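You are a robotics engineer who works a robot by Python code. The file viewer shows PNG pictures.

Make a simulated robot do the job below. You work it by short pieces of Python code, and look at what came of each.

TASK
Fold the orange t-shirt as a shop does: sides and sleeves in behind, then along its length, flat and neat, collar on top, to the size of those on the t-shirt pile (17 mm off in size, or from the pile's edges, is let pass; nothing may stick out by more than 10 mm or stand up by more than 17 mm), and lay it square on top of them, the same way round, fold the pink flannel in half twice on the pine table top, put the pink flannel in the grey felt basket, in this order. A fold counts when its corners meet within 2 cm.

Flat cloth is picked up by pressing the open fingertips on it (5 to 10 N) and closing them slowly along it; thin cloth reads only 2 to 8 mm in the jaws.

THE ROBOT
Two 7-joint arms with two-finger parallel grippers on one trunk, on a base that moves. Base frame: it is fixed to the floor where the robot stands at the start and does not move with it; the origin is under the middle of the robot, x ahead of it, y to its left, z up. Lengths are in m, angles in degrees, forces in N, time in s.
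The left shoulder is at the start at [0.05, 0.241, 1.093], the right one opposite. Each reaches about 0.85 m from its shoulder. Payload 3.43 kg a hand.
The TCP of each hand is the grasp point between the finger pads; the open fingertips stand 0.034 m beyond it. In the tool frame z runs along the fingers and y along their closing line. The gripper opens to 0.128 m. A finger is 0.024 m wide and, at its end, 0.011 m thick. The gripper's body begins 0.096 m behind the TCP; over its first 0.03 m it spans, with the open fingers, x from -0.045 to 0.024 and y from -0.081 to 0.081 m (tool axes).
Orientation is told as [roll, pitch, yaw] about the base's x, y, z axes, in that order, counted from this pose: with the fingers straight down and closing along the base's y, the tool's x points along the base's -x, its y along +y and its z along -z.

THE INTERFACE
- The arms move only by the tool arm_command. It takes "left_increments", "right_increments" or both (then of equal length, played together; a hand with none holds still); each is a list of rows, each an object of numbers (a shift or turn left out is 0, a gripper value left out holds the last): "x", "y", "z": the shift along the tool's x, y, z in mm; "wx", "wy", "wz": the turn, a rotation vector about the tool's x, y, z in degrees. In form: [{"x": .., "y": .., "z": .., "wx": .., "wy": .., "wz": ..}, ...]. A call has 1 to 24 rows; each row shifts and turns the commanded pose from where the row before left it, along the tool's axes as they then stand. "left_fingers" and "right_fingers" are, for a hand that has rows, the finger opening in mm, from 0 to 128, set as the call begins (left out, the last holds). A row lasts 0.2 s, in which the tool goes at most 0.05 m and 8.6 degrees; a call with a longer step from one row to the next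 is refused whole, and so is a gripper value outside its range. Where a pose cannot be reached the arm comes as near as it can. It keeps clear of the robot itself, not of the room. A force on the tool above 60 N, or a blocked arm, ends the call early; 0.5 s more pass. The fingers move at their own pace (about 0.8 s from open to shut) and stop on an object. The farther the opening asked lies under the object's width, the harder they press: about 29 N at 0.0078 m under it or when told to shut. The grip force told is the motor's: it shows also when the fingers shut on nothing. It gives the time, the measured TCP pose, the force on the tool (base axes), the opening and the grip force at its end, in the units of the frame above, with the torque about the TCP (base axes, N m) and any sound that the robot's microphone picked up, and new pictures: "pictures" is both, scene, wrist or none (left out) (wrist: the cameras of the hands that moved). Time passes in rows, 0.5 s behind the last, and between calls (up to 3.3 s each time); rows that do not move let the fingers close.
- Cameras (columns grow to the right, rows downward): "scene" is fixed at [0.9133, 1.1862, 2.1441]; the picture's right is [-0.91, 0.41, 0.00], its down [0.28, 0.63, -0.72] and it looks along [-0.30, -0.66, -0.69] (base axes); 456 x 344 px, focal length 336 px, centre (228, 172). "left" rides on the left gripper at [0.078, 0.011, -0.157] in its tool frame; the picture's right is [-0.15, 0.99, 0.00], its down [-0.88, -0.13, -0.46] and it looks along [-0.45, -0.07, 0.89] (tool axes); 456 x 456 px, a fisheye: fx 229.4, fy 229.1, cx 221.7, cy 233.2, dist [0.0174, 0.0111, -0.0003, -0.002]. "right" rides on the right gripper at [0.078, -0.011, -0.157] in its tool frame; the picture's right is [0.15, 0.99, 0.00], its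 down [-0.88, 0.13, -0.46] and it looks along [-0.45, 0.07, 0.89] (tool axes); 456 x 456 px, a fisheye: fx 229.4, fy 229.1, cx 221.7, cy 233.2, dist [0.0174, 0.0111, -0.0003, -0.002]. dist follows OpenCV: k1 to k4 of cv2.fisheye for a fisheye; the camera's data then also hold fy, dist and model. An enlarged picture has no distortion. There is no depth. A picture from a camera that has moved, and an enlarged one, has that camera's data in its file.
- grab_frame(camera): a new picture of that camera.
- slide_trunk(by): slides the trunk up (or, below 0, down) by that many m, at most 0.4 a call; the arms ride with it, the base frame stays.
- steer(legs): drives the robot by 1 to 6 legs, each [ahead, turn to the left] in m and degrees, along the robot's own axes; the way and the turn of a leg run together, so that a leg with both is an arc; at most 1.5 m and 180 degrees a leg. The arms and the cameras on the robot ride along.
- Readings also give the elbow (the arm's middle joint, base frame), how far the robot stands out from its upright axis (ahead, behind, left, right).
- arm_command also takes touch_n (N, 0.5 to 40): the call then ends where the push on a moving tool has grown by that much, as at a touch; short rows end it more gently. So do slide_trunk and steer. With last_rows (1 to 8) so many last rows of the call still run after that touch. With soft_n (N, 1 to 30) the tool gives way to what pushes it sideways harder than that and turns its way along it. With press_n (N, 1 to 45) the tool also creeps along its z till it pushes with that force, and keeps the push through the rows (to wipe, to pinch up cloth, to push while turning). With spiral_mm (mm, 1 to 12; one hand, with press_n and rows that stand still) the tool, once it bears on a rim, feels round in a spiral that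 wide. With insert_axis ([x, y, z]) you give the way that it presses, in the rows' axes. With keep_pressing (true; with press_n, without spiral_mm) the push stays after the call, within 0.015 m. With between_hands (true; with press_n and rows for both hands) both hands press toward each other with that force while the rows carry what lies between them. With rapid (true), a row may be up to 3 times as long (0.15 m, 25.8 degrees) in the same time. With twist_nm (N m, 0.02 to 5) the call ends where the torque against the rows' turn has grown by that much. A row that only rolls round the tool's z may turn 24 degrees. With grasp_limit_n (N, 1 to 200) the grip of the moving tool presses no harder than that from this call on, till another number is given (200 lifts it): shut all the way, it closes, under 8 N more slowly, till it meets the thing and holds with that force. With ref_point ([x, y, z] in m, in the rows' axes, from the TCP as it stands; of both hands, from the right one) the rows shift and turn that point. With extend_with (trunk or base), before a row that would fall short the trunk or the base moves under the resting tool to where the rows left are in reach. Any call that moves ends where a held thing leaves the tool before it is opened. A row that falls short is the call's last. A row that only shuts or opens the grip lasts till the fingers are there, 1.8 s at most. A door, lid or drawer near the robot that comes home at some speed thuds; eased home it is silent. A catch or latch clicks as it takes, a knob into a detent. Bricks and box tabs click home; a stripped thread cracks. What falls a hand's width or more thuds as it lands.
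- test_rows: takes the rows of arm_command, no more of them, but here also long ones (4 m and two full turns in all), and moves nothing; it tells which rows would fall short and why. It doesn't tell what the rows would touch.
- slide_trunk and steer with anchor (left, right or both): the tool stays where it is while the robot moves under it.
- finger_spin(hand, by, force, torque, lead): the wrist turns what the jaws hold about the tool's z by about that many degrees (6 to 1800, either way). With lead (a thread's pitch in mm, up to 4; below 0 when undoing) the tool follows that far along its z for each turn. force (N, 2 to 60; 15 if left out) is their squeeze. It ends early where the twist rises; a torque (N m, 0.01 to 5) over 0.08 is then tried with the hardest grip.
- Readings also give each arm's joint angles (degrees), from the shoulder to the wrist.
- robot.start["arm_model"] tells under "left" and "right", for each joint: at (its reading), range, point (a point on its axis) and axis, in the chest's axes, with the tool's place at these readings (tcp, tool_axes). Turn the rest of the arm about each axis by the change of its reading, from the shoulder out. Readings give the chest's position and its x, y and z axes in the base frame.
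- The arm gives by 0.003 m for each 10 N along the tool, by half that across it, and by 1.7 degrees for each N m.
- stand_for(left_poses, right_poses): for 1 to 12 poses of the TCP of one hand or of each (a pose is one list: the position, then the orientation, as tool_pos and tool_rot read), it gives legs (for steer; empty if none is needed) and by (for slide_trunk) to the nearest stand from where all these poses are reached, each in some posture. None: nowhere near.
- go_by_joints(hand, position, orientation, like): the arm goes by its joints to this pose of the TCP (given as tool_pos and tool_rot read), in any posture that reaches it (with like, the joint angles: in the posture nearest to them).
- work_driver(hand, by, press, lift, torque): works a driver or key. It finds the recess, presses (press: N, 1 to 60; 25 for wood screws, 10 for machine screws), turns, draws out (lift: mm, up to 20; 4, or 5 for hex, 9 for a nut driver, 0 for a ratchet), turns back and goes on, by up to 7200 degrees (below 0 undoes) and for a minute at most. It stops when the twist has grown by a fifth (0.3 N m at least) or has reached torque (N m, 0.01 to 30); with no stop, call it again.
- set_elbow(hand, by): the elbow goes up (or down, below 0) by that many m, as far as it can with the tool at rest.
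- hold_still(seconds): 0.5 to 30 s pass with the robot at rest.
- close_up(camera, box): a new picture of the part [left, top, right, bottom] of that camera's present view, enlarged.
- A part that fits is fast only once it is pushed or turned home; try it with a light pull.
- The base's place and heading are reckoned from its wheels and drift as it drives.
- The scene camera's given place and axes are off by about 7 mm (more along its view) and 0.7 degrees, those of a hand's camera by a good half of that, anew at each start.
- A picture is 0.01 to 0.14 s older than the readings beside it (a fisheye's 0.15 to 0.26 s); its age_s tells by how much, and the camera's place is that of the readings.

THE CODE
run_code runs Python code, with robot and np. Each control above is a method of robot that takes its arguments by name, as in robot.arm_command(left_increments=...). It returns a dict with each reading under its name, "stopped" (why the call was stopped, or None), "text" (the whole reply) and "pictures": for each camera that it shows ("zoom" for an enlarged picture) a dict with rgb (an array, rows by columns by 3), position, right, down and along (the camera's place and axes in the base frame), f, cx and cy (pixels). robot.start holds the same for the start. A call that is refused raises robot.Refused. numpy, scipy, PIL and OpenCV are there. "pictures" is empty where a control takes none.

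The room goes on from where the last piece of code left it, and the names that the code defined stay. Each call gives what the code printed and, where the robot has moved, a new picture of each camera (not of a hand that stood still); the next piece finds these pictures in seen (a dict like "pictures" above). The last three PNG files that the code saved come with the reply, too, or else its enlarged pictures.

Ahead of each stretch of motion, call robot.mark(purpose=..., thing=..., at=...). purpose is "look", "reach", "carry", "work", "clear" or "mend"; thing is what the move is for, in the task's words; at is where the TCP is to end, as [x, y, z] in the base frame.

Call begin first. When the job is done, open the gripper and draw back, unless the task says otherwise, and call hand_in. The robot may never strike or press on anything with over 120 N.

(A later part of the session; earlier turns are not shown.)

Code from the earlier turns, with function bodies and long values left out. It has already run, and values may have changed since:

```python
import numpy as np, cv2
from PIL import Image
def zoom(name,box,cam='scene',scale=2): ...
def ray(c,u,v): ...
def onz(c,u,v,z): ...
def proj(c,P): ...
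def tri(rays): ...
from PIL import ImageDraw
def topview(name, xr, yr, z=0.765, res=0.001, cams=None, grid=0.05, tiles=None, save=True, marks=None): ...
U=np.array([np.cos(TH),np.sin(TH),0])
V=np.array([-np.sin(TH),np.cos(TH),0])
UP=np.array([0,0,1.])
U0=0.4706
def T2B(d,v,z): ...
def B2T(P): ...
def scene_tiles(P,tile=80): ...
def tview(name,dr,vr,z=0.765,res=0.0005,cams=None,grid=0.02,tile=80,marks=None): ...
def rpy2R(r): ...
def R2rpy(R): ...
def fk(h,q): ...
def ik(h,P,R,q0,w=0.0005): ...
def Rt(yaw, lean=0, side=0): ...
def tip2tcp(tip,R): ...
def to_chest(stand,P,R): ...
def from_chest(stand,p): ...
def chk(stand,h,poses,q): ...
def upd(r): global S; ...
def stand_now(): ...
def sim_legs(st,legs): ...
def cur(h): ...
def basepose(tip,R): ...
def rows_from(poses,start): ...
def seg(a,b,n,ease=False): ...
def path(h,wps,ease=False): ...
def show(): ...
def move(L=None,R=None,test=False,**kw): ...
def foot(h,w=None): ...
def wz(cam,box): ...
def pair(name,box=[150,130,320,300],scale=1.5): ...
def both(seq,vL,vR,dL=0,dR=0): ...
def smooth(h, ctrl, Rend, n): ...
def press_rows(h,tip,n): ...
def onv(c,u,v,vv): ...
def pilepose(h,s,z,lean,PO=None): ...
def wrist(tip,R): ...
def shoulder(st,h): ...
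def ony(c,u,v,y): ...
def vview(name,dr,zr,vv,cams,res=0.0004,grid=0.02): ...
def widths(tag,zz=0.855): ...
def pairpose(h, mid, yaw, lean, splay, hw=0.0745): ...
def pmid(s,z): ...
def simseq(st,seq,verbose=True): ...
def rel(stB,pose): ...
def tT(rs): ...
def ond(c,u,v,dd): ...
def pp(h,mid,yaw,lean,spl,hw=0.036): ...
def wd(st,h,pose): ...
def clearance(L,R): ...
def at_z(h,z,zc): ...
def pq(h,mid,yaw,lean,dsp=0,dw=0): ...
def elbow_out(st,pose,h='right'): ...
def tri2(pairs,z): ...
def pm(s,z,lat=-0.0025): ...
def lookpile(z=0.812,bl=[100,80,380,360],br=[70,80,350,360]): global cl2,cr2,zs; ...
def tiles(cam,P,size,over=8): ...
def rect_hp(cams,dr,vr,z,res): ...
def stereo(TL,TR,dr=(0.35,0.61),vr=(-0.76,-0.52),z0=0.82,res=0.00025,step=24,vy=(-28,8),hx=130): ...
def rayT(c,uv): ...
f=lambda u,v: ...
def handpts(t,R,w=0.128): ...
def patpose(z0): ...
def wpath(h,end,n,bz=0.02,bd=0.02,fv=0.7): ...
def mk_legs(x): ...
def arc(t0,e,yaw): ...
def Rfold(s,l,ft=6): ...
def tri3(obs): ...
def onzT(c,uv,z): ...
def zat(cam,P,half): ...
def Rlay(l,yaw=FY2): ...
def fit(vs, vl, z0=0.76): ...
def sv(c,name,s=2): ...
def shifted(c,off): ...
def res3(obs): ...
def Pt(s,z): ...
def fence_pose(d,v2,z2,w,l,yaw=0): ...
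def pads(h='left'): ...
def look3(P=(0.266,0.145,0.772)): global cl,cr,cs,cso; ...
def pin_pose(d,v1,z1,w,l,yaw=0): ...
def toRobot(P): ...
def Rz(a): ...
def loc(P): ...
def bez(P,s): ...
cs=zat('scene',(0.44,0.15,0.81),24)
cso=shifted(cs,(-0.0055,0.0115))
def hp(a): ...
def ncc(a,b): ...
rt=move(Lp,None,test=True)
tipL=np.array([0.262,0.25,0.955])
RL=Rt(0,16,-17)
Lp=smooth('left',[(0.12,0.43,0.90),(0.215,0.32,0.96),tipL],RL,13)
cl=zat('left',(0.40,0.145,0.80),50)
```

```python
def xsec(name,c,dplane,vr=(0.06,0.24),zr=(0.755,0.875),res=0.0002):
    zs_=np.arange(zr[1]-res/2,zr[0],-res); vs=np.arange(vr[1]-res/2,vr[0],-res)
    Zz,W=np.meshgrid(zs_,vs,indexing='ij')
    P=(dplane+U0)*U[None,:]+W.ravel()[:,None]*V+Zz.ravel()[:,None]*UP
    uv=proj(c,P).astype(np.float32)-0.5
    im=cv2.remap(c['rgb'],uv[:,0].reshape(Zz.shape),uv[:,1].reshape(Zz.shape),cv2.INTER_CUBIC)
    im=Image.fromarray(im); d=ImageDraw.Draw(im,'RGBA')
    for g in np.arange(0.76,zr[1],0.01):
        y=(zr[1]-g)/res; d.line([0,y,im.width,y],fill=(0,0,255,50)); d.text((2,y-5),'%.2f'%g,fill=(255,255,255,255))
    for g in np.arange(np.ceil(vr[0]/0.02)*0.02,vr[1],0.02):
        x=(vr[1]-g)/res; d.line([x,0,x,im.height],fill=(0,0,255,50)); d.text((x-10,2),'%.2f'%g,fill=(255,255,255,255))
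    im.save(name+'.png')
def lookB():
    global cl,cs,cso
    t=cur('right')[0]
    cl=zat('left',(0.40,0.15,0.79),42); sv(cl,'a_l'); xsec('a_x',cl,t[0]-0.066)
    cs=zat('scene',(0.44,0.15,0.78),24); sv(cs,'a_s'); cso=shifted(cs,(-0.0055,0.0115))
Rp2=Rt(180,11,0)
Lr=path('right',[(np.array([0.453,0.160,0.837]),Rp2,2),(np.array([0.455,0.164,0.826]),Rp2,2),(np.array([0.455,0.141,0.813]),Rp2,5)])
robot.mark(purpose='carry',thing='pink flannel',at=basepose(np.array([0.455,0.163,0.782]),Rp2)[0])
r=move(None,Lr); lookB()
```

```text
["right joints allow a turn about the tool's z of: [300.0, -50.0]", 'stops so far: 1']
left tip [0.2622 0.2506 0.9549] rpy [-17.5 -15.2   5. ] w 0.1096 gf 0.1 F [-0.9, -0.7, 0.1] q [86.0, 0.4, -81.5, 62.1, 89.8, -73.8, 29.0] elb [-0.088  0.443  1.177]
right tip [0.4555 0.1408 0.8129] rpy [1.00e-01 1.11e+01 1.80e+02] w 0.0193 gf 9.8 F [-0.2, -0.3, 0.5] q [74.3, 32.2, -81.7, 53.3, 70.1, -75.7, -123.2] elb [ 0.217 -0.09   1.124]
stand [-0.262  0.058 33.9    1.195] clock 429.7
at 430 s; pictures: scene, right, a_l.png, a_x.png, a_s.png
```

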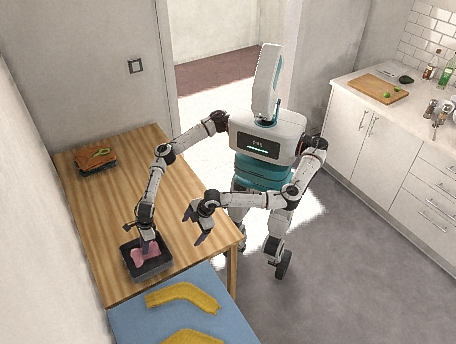

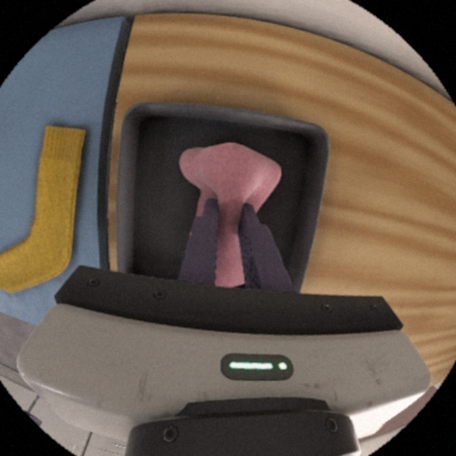

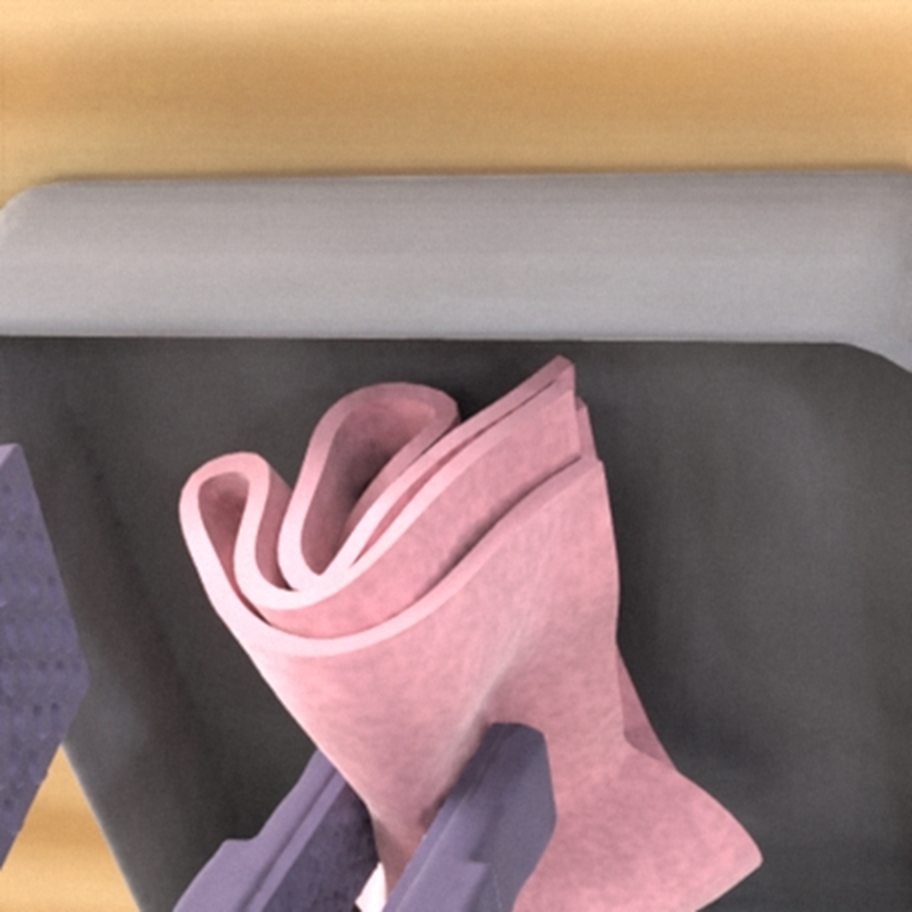

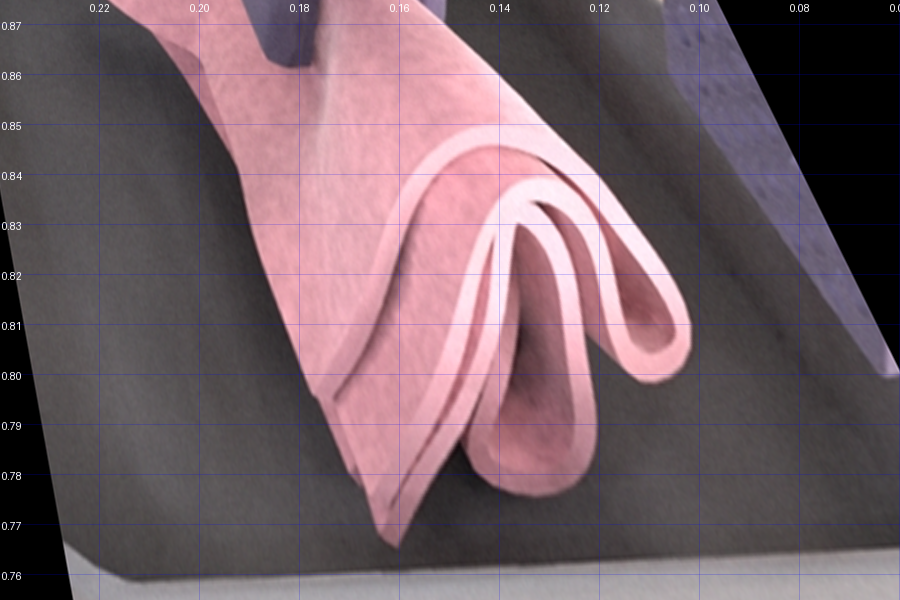

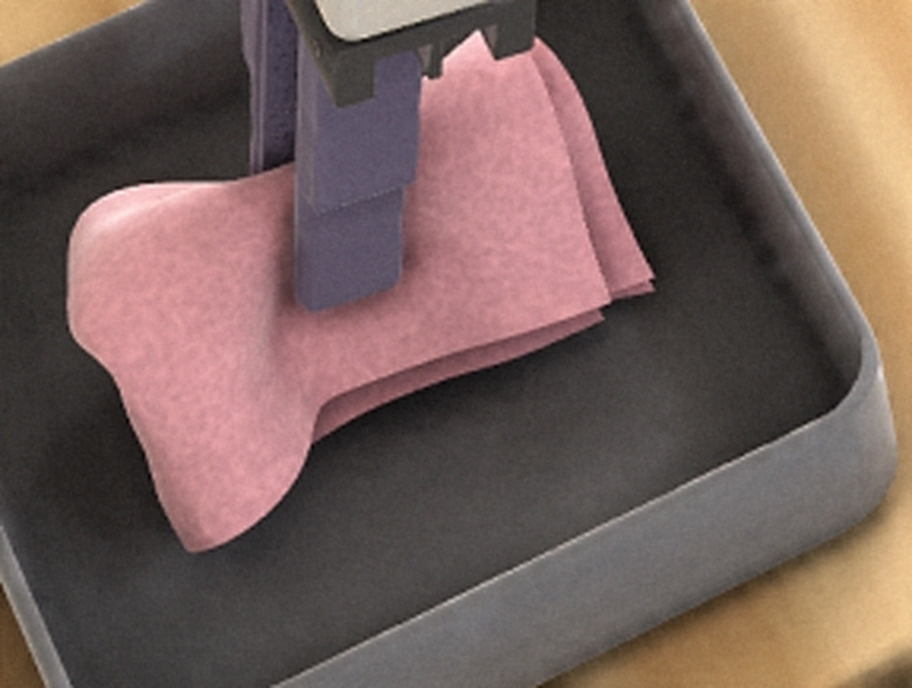

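```python
Lr=path('right',[(np.array([0.456,0.143,0.809]),Rp2,1),(np.array([0.458,0.163,0.802]),Rp2,4)])
r=move(None,Lr); lookB()
```

```text
["right joints allow a turn about the tool's z of: [300.0, -40.0]", 'stops so far: 1']
left tip [0.2622 0.2505 0.9549] rpy [-17.5 -15.2   5. ] w 0.1096 gf 0.1 F [-1.0, -0.7, 0.2] q [86.1, 0.4, -81.5, 62.1, 89.8, -73.8, 29.0] elb [-0.088  0.443  1.177]
right tip [0.4577 0.1631 0.8027] rpy [1.00e-01 1.11e+01 1.80e+02] w 0.0193 gf 10.3 F [-0.1, 0.5, 2.0] q [74.0, 26.5, -81.6, 45.6, 69.7, -74.4, -125.0] elb [ 0.212 -0.06   1.119]
stand [-0.262  0.058 33.9    1.195] clock 431.3
at 432 s; pictures: scene, right, a_l.png, a_x.png, a_s.png
```

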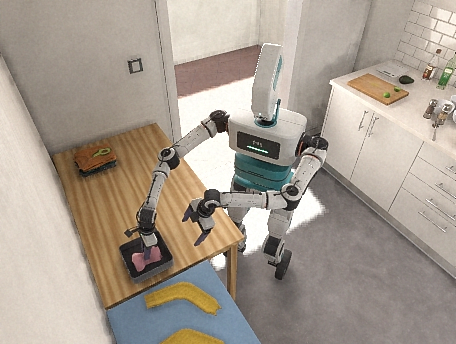

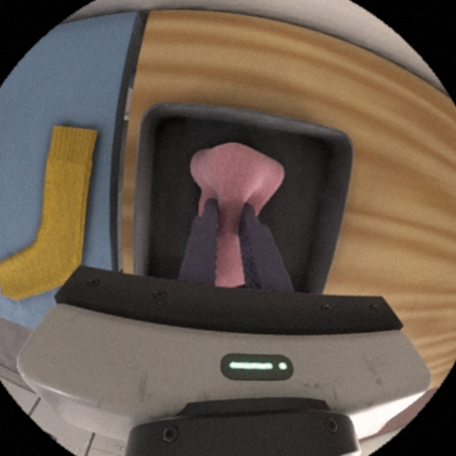

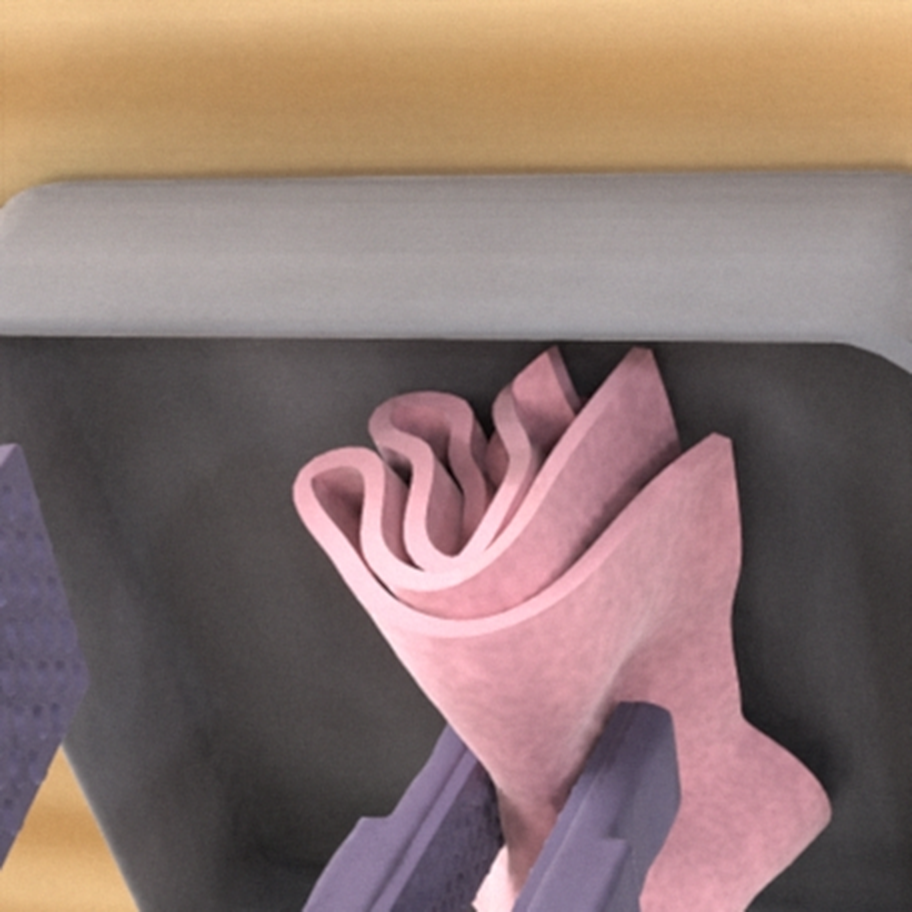

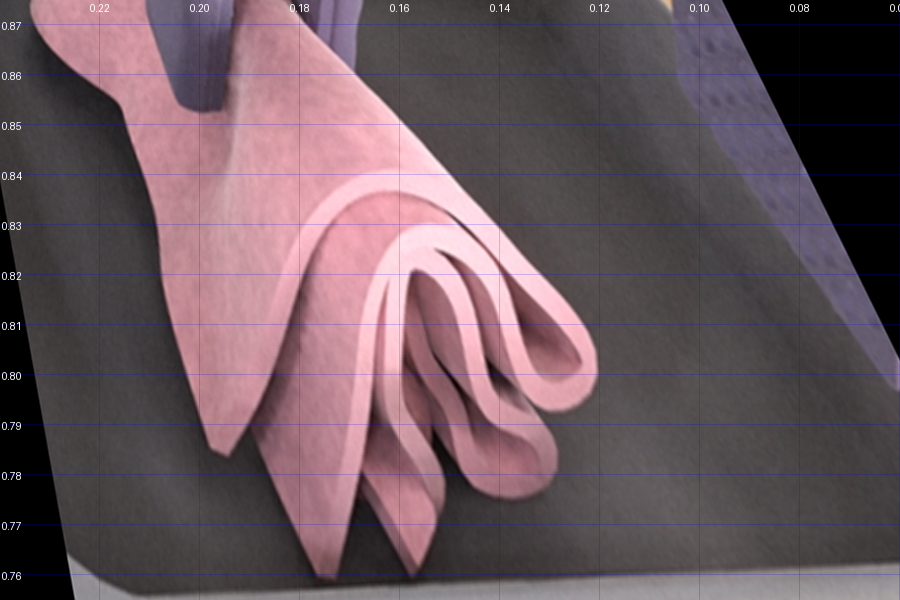

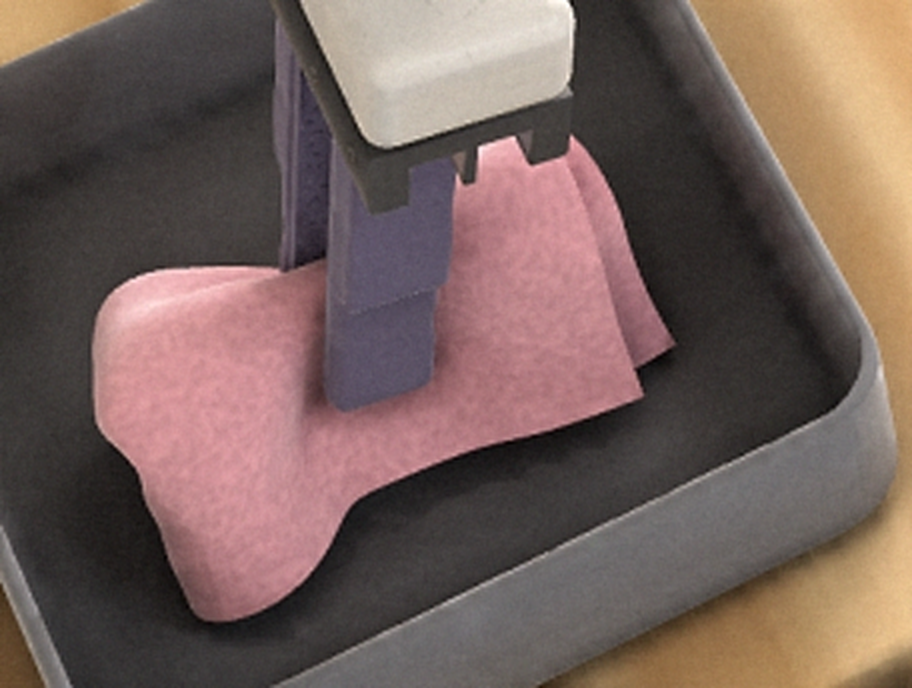

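```python
W=[(0.463,0.152,0.802,2),(0.466,0.150,0.801,1),(0.436,0.150,0.800,4),(0.464,0.150,0.799,4)]
Lr=path('right',[(np.array(w[:3]),Rp2,w[3]) for w in W])
move(None,Lr,test=True)
r=move(None,Lr); lookB()
```

```text
every row is in reach
["right joints allow a turn about the tool's z of: [310.0, -40.0]", 'stops so far: 1']
left tip [0.2622 0.2504 0.955 ] rpy [-17.5 -15.2   5. ] w 0.1096 gf 0.0 F [-0.9, -0.8, 0.2] q [86.1, 0.4, -81.5, 62.1, 89.8, -73.8, 29.0] elb [-0.088  0.443  1.177]
right tip [0.4639 0.1503 0.7985] rpy [ -0.4  10.8 179.8] w 0.0193 gf 9.8 F [-0.8, -0.2, 1.1] q [73.1, 28.0, -80.3, 45.4, 69.7, -73.8, -126.8] elb [ 0.212 -0.069  1.116]
stand [-0.262  0.058 33.9    1.195] clock 434.3
at 434 s; pictures: scene, right, a_l.png, a_x.png, a_s.png
```

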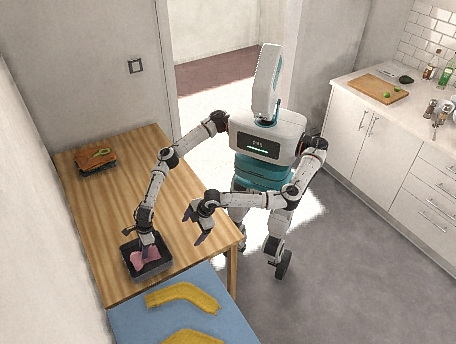

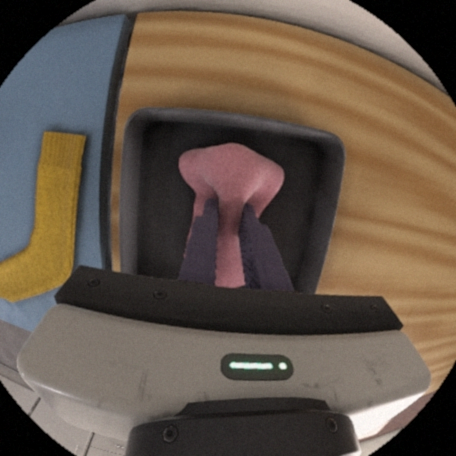

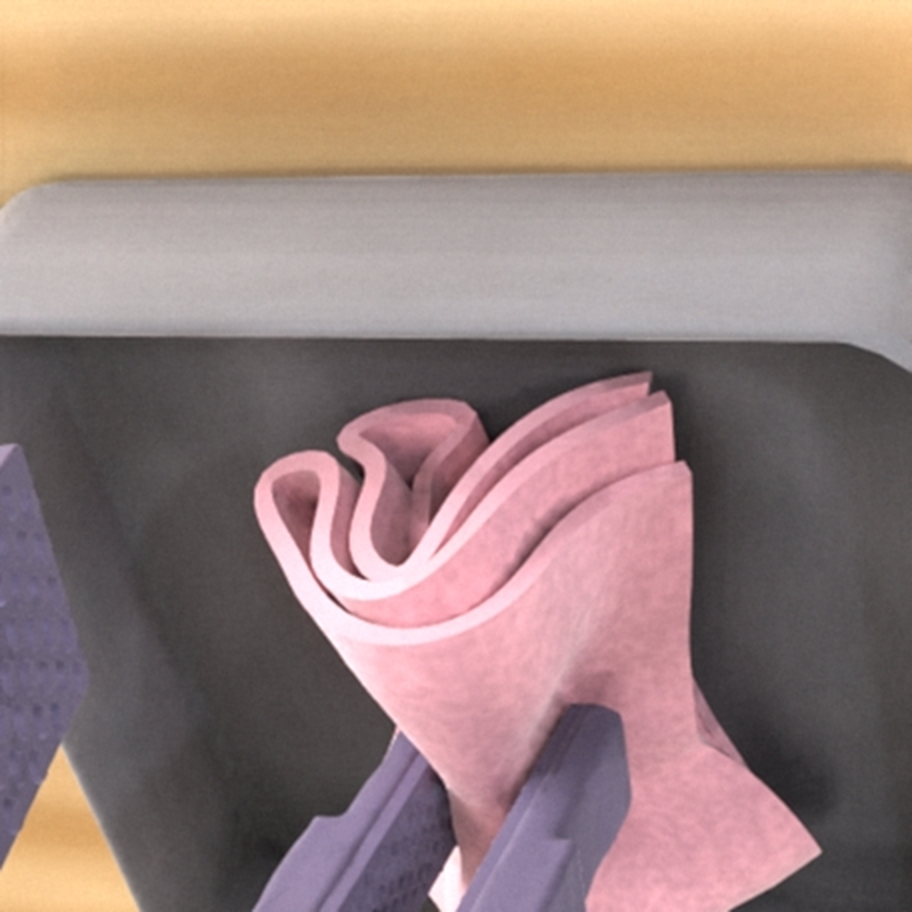

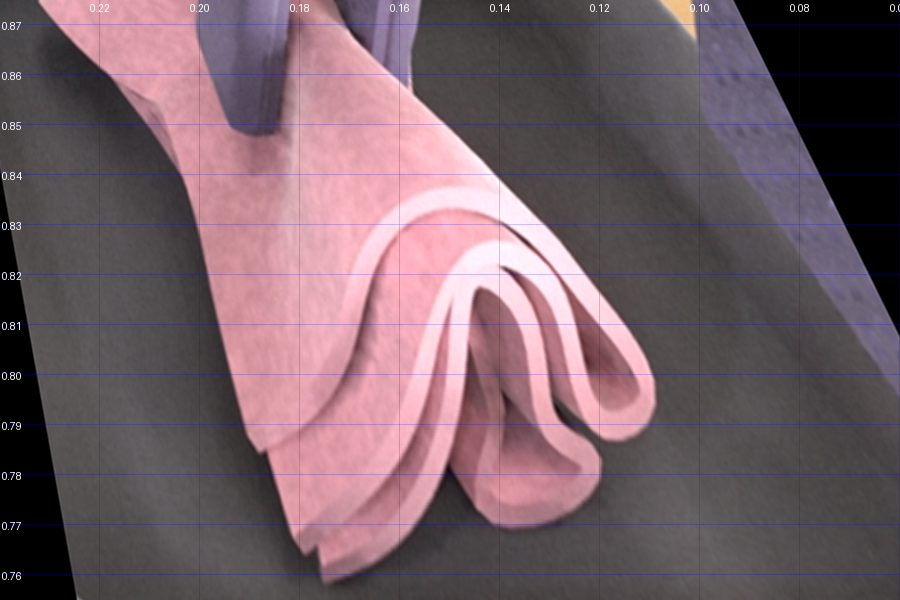

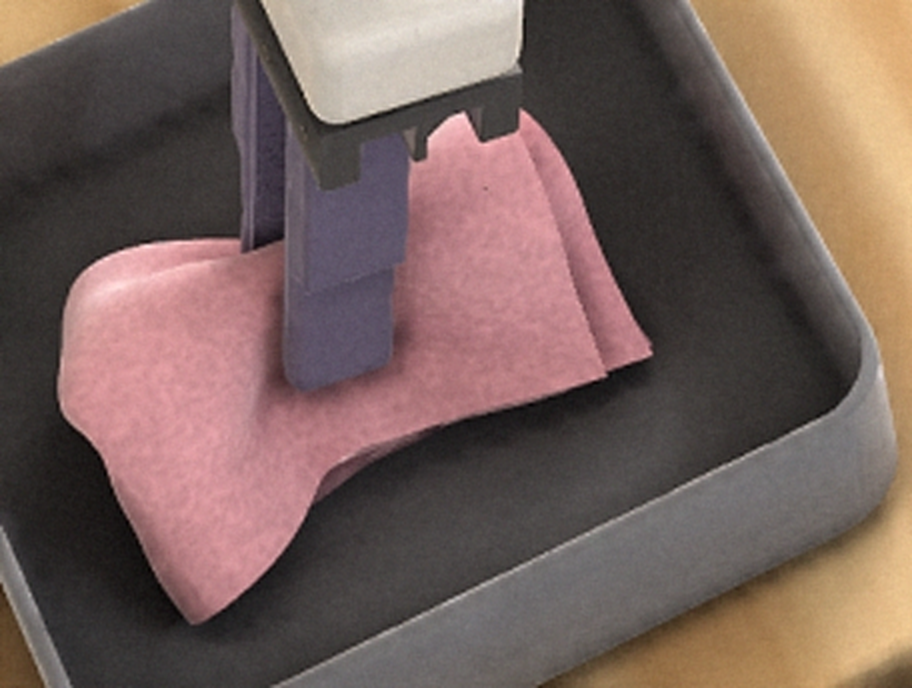

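```python
W=[(0.436,0.153,0.795,4),(0.464,0.155,0.792,4),(0.436,0.156,0.789,4),(0.463,0.157,0.787,4)]
Lr=path('right',[(np.array(w[:3]),Rp2,w[3]) for w in W])
r=move(None,Lr); lookB()
```

```text
["right joints allow a turn about the tool's z of: [310.0, -40.0]", 'stops so far: 1']
left tip [0.2621 0.2504 0.9551] rpy [-17.5 -15.3   5. ] w 0.1096 gf 0.2 F [-0.7, -0.3, -0.5] q [86.0, 0.4, -81.5, 62.1, 89.7, -73.7, 29.0] elb [-0.088  0.443  1.177]
right tip [0.462  0.1566 0.7865] rpy [  0.2  11.  180. ] w 0.0193 gf 10.1 F [-1.2, -0.3, 1.3] q [72.8, 25.7, -81.9, 42.4, 70.1, -72.3, -127.0] elb [ 0.209 -0.057  1.113]
stand [-0.262  0.058 33.9    1.196] clock 438.0
at 438 s; pictures: scene, right, a_l.png, a_x.png, a_s.png
```

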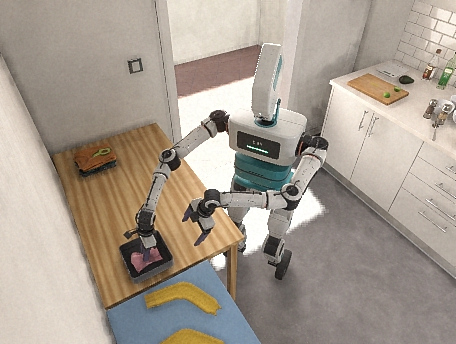

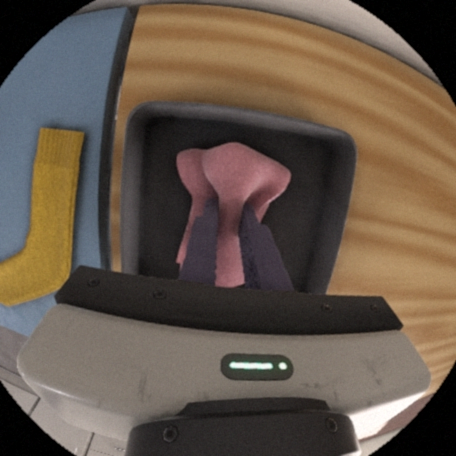

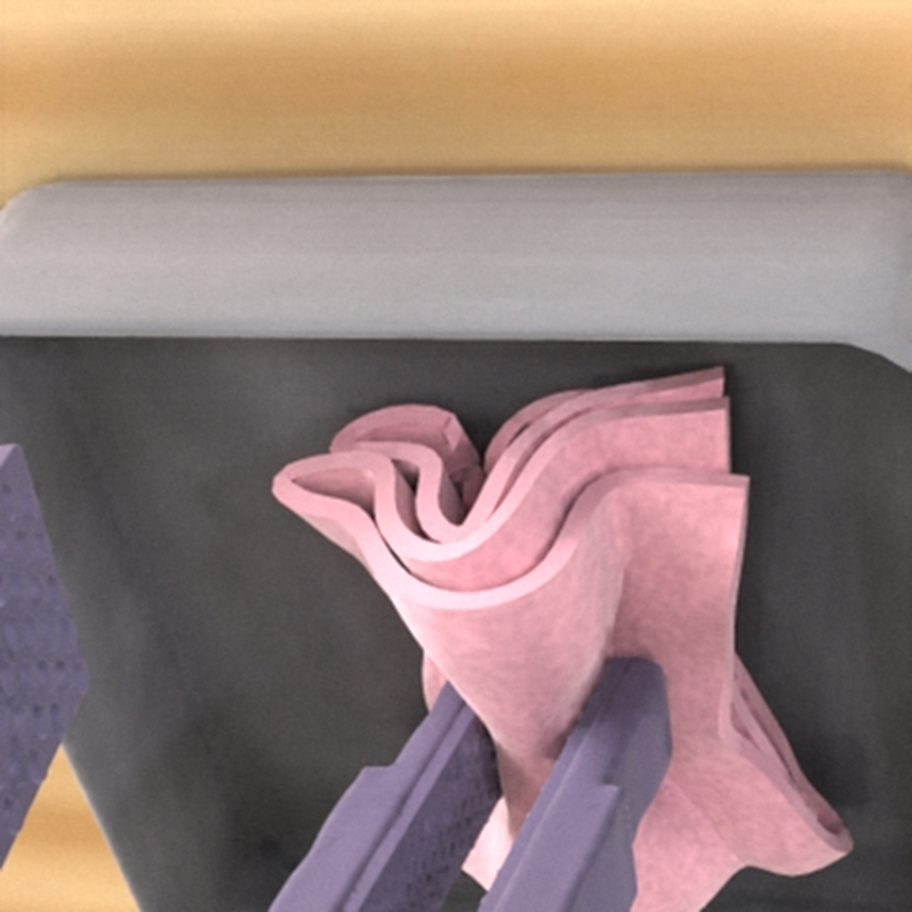

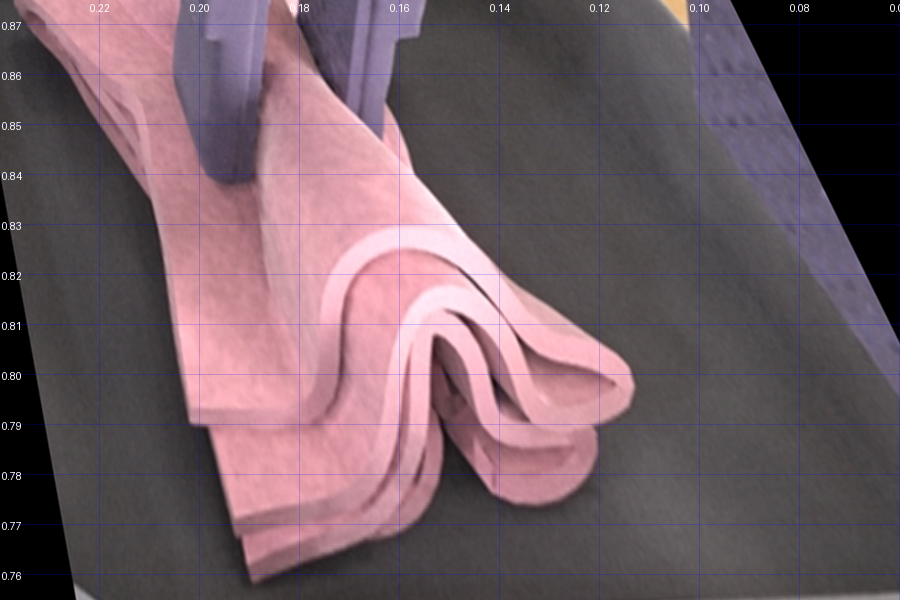

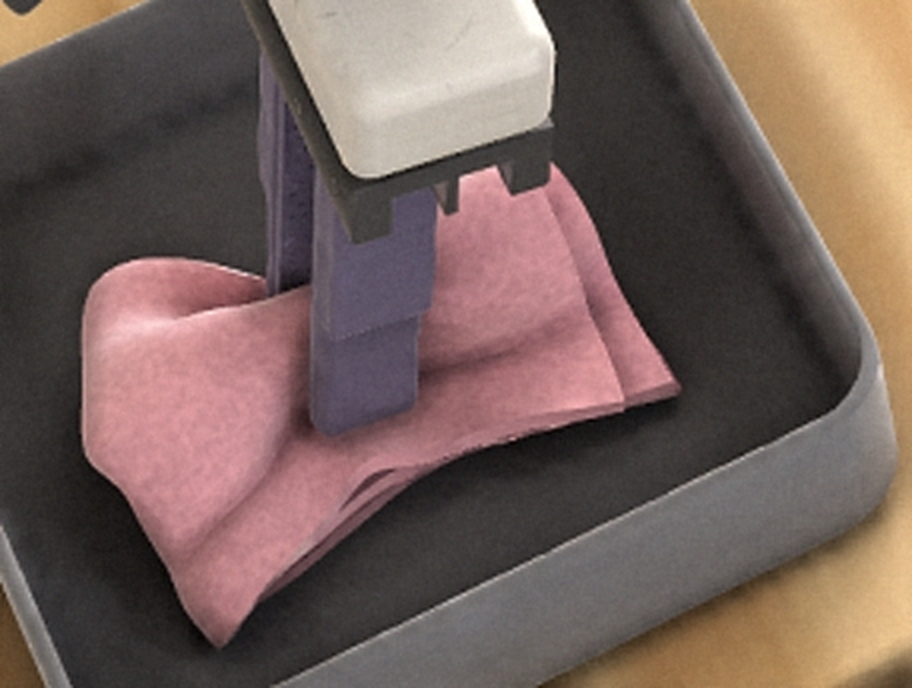

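```python
W=[(0.436,0.160,0.7845,4),(0.457,0.162,0.7835,4)]
Lr=path('right',[(np.array(w[:3]),Rp2,w[3]) for w in W])
r=move(None,Lr)
r=upd(robot.arm_command(right_increments=[dict(x=0)]*7,press_n=6)); print(r['stopped']); show()
lookB()
```

```text
["right joints allow a turn about the tool's z of: [300.0, -40.0]", 'stops so far: 1']
left tip [0.262  0.2504 0.9552] rpy [-17.5 -15.3   5. ] w 0.1096 gf 0.0 F [-0.9, 0.0, -0.4] q [86.0, 0.4, -81.5, 62.1, 89.7, -73.7, 29.0] elb [-0.088  0.443  1.177]
right tip [0.4571 0.1618 0.7841] rpy [ -0.2  11.1 179.8] w 0.0193 gf 10.0 F [-2.1, 0.3, 3.6] q [72.2, 25.7, -81.5, 43.7, 69.3, -72.1, -125.6] elb [ 0.208 -0.058  1.11 ]
stand [-0.262  0.058 33.9    1.196] clock 440.2
None
left tip [0.2619 0.2504 0.9552] rpy [-17.5 -15.3   5. ] w 0.1096 gf 0.0 F [-1.0, 0.1, -0.3] q [86.0, 0.4, -81.5, 62.1, 89.7, -73.7, 28.9] elb [-0.088  0.443  1.177]
right tip [0.4583 0.1619 0.7829] rpy [  -0.4   11.3 -179.9] w 0.0189 gf 10.7 F [-1.1, 1.0, 4.2] q [72.0, 25.7, -81.3, 43.5, 69.3, -71.7, -126.1] elb [ 0.208 -0.058  1.11 ]
stand [-0.262  0.058 33.9    1.196] clock 442.3
at 442 s; pictures: scene, right, a_l.png, a_x.png, a_s.png
```

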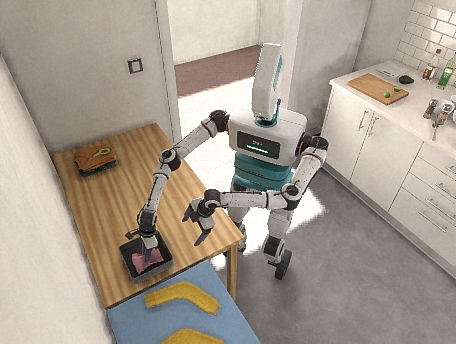

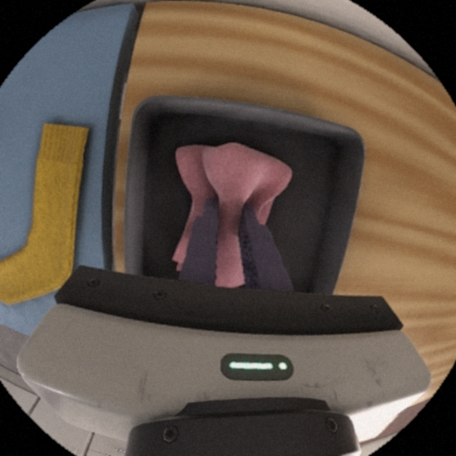

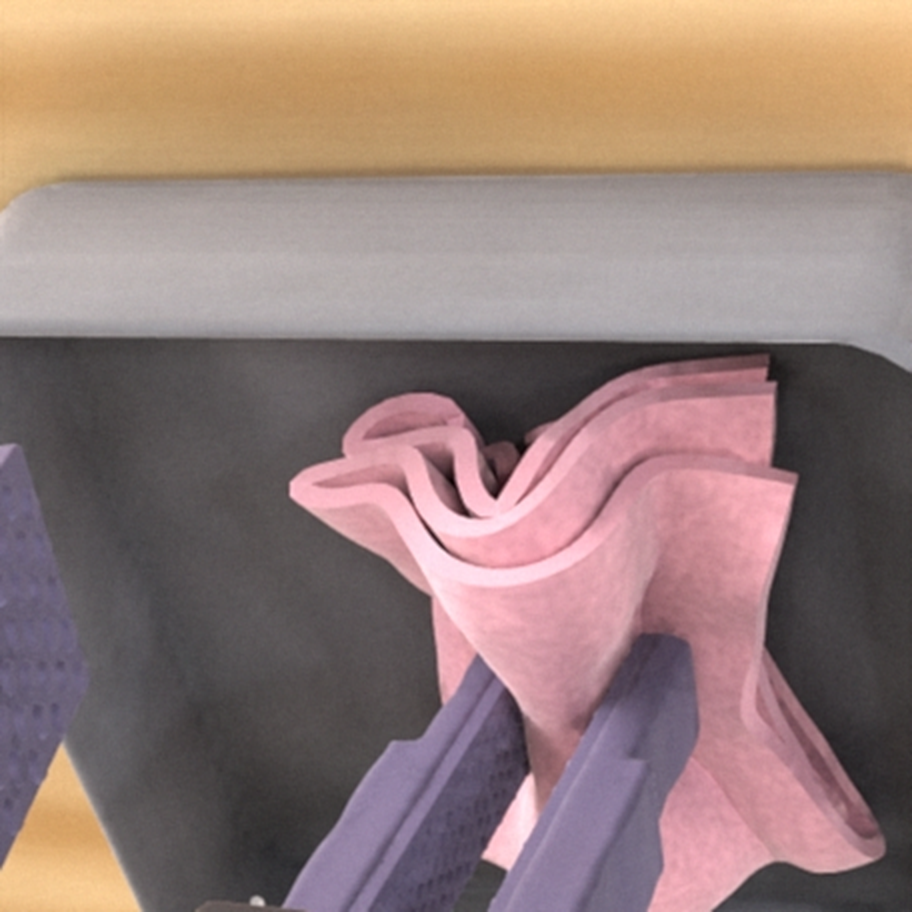

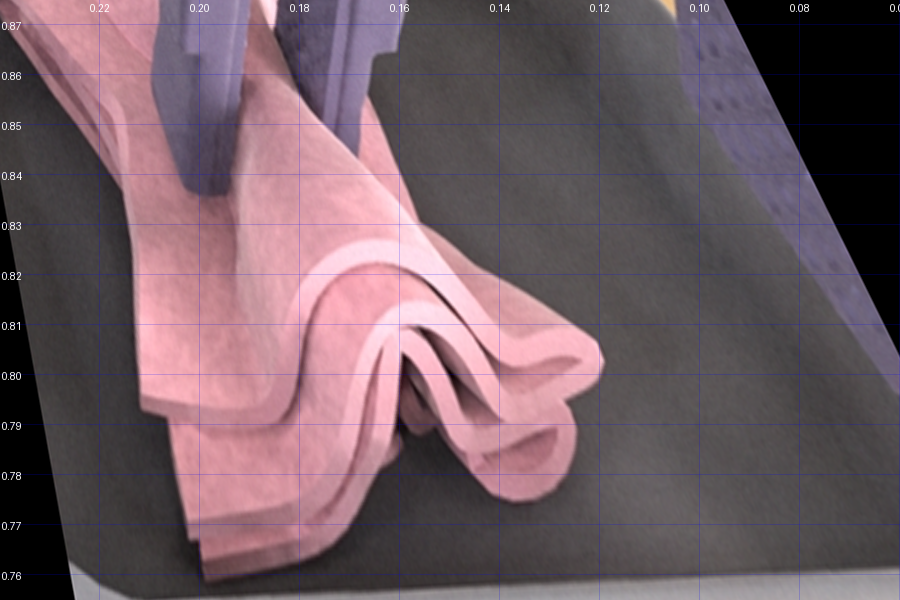

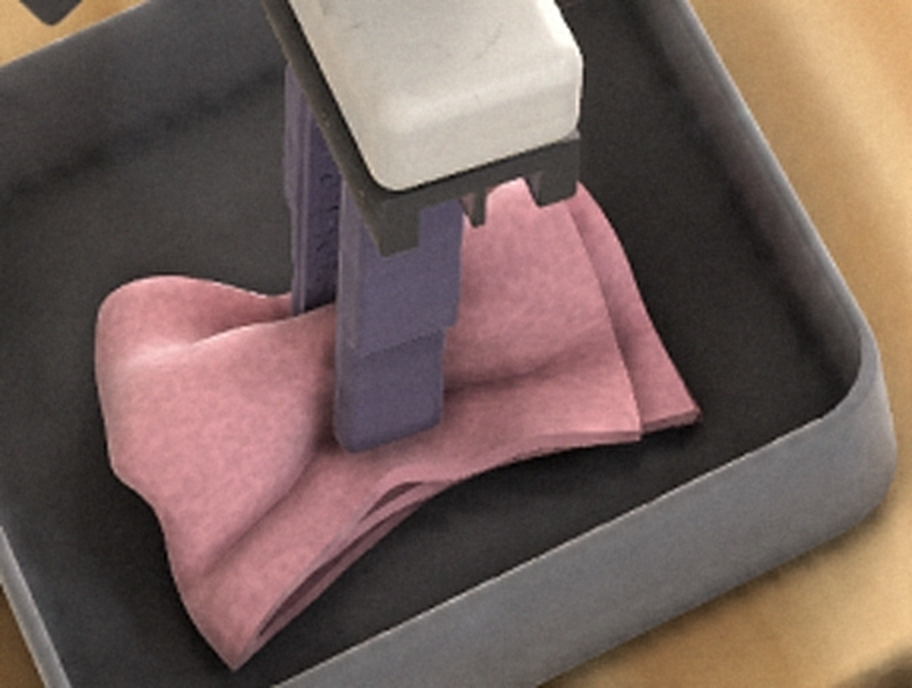

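```python
robot.mark(purpose='work',thing='pink flannel',at=basepose(np.array([0.458,0.135,0.781]),Rp2)[0])
Lr=path('right',[(np.array([0.458,0.152,0.7805]),Rp2,1),(np.array([0.458,0.151,0.7803]),Rp2,3)])
r=move(None,Lr,right_fingers=41); lookB()
```

```text
["right joints allow a turn about the tool's z of: [310.0, -40.0]", 'stops so far: 1']
left tip [0.2619 0.2505 0.9552] rpy [-17.5 -15.3   5. ] w 0.1096 gf 0.1 F [-1.0, -0.2, -0.2] q [86.0, 0.4, -81.5, 62.1, 89.7, -73.7, 29.0] elb [-0.088  0.443  1.177]
right tip [0.4583 0.1518 0.7802] rpy [   0.2   11.  -179.9] w 0.0409 gf 0.0 F [-0.2, 1.3, 5.5] q [71.6, 27.1, -81.3, 44.8, 69.2, -72.0, -126.1] elb [ 0.209 -0.065  1.109]
stand [-0.262  0.058 33.9    1.196] clock 443.2
at 443 s; pictures: scene, right, a_l.png, a_x.png, a_s.png
```

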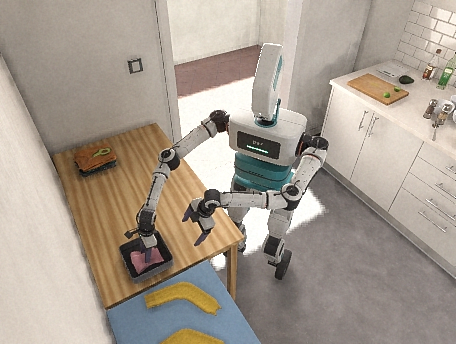

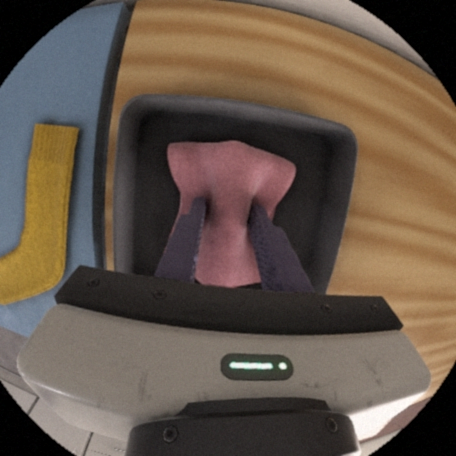

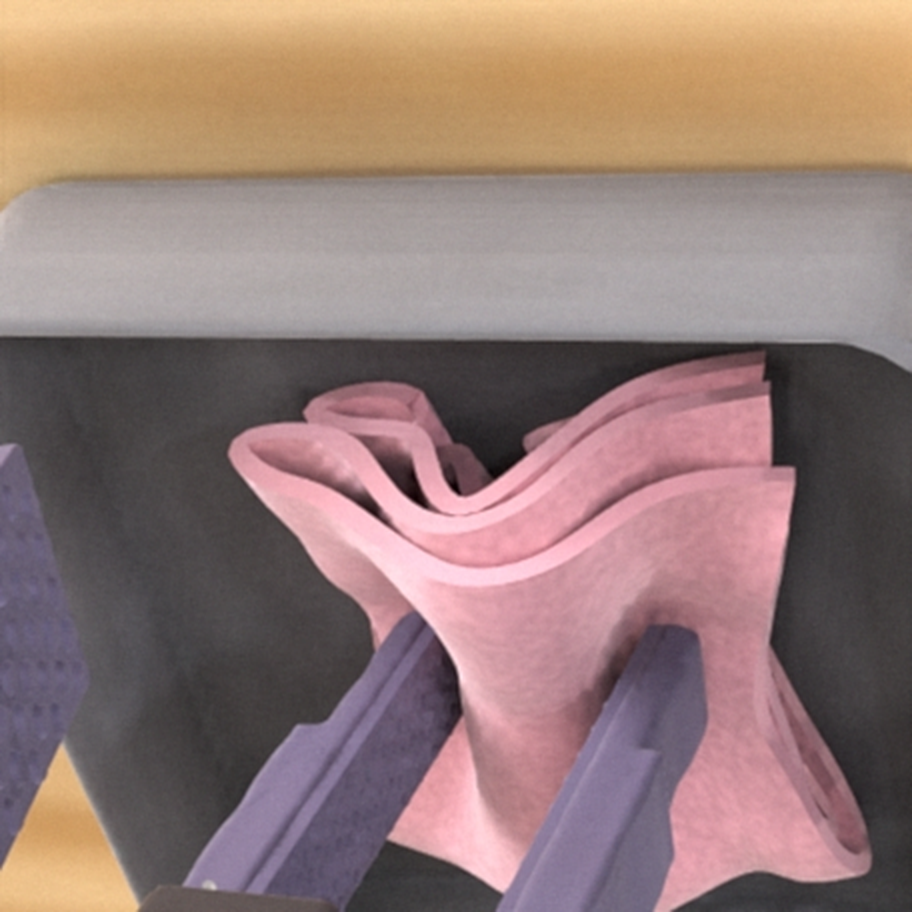

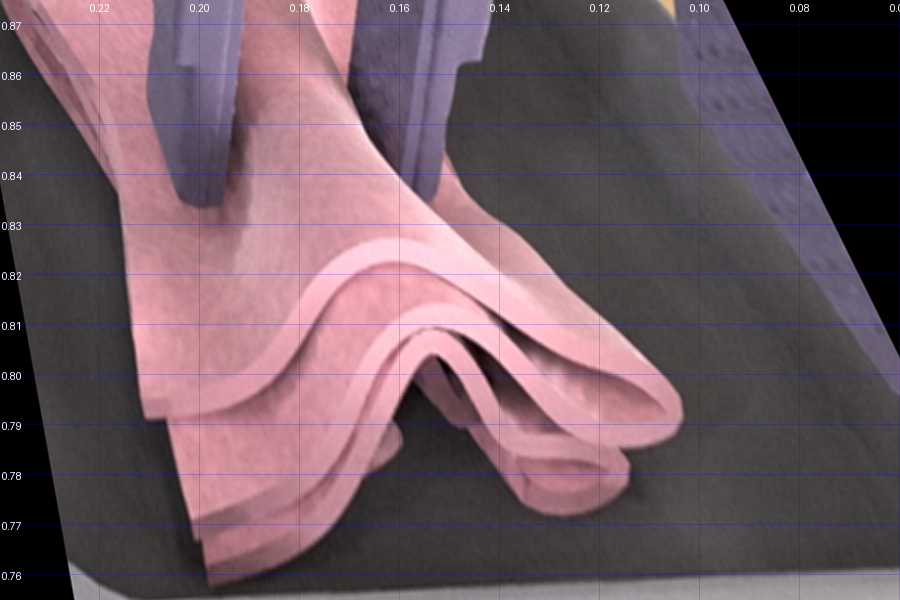

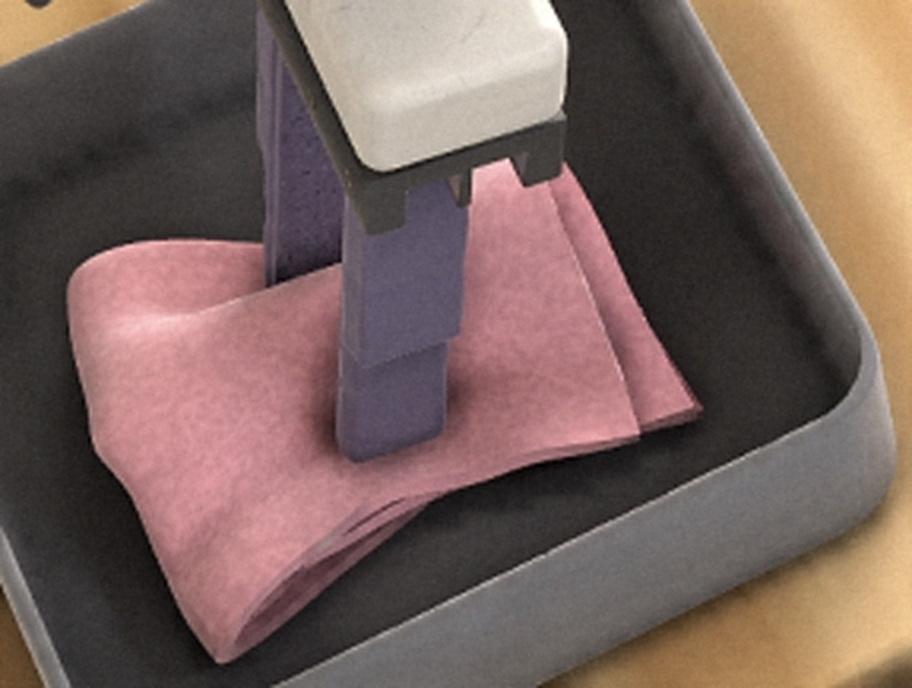

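```python
Lr=path('right',[(np.array([0.458,0.1385,0.7792]),Rp2,1),(np.array([0.458,0.138,0.7792]),Rp2,3)])
r=move(None,Lr,right_fingers=70); lookB()
```

```text
["right joints allow a turn about the tool's z of: [310.0, -40.0]", 'stops so far: 1']
left tip [0.2618 0.2503 0.9553] rpy [-17.5 -15.3   5. ] w 0.1096 gf 0.0 F [-1.4, 0.1, 0.5] q [86.0, 0.4, -81.5, 62.1, 89.7, -73.7, 28.9] elb [-0.088  0.443  1.177]
right tip [0.4588 0.1377 0.7792] rpy [   0.    11.2 -179.8] w 0.0693 gf 0.1 F [-0.1, 0.4, 5.3] q [70.9, 30.1, -81.1, 48.4, 68.9, -71.8, -125.6] elb [ 0.212 -0.082  1.108]
stand [-0.262  0.058 33.9    1.196] clock 444.1
at 444 s; pictures: scene, right, a_l.png, a_x.png, a_s.png
```

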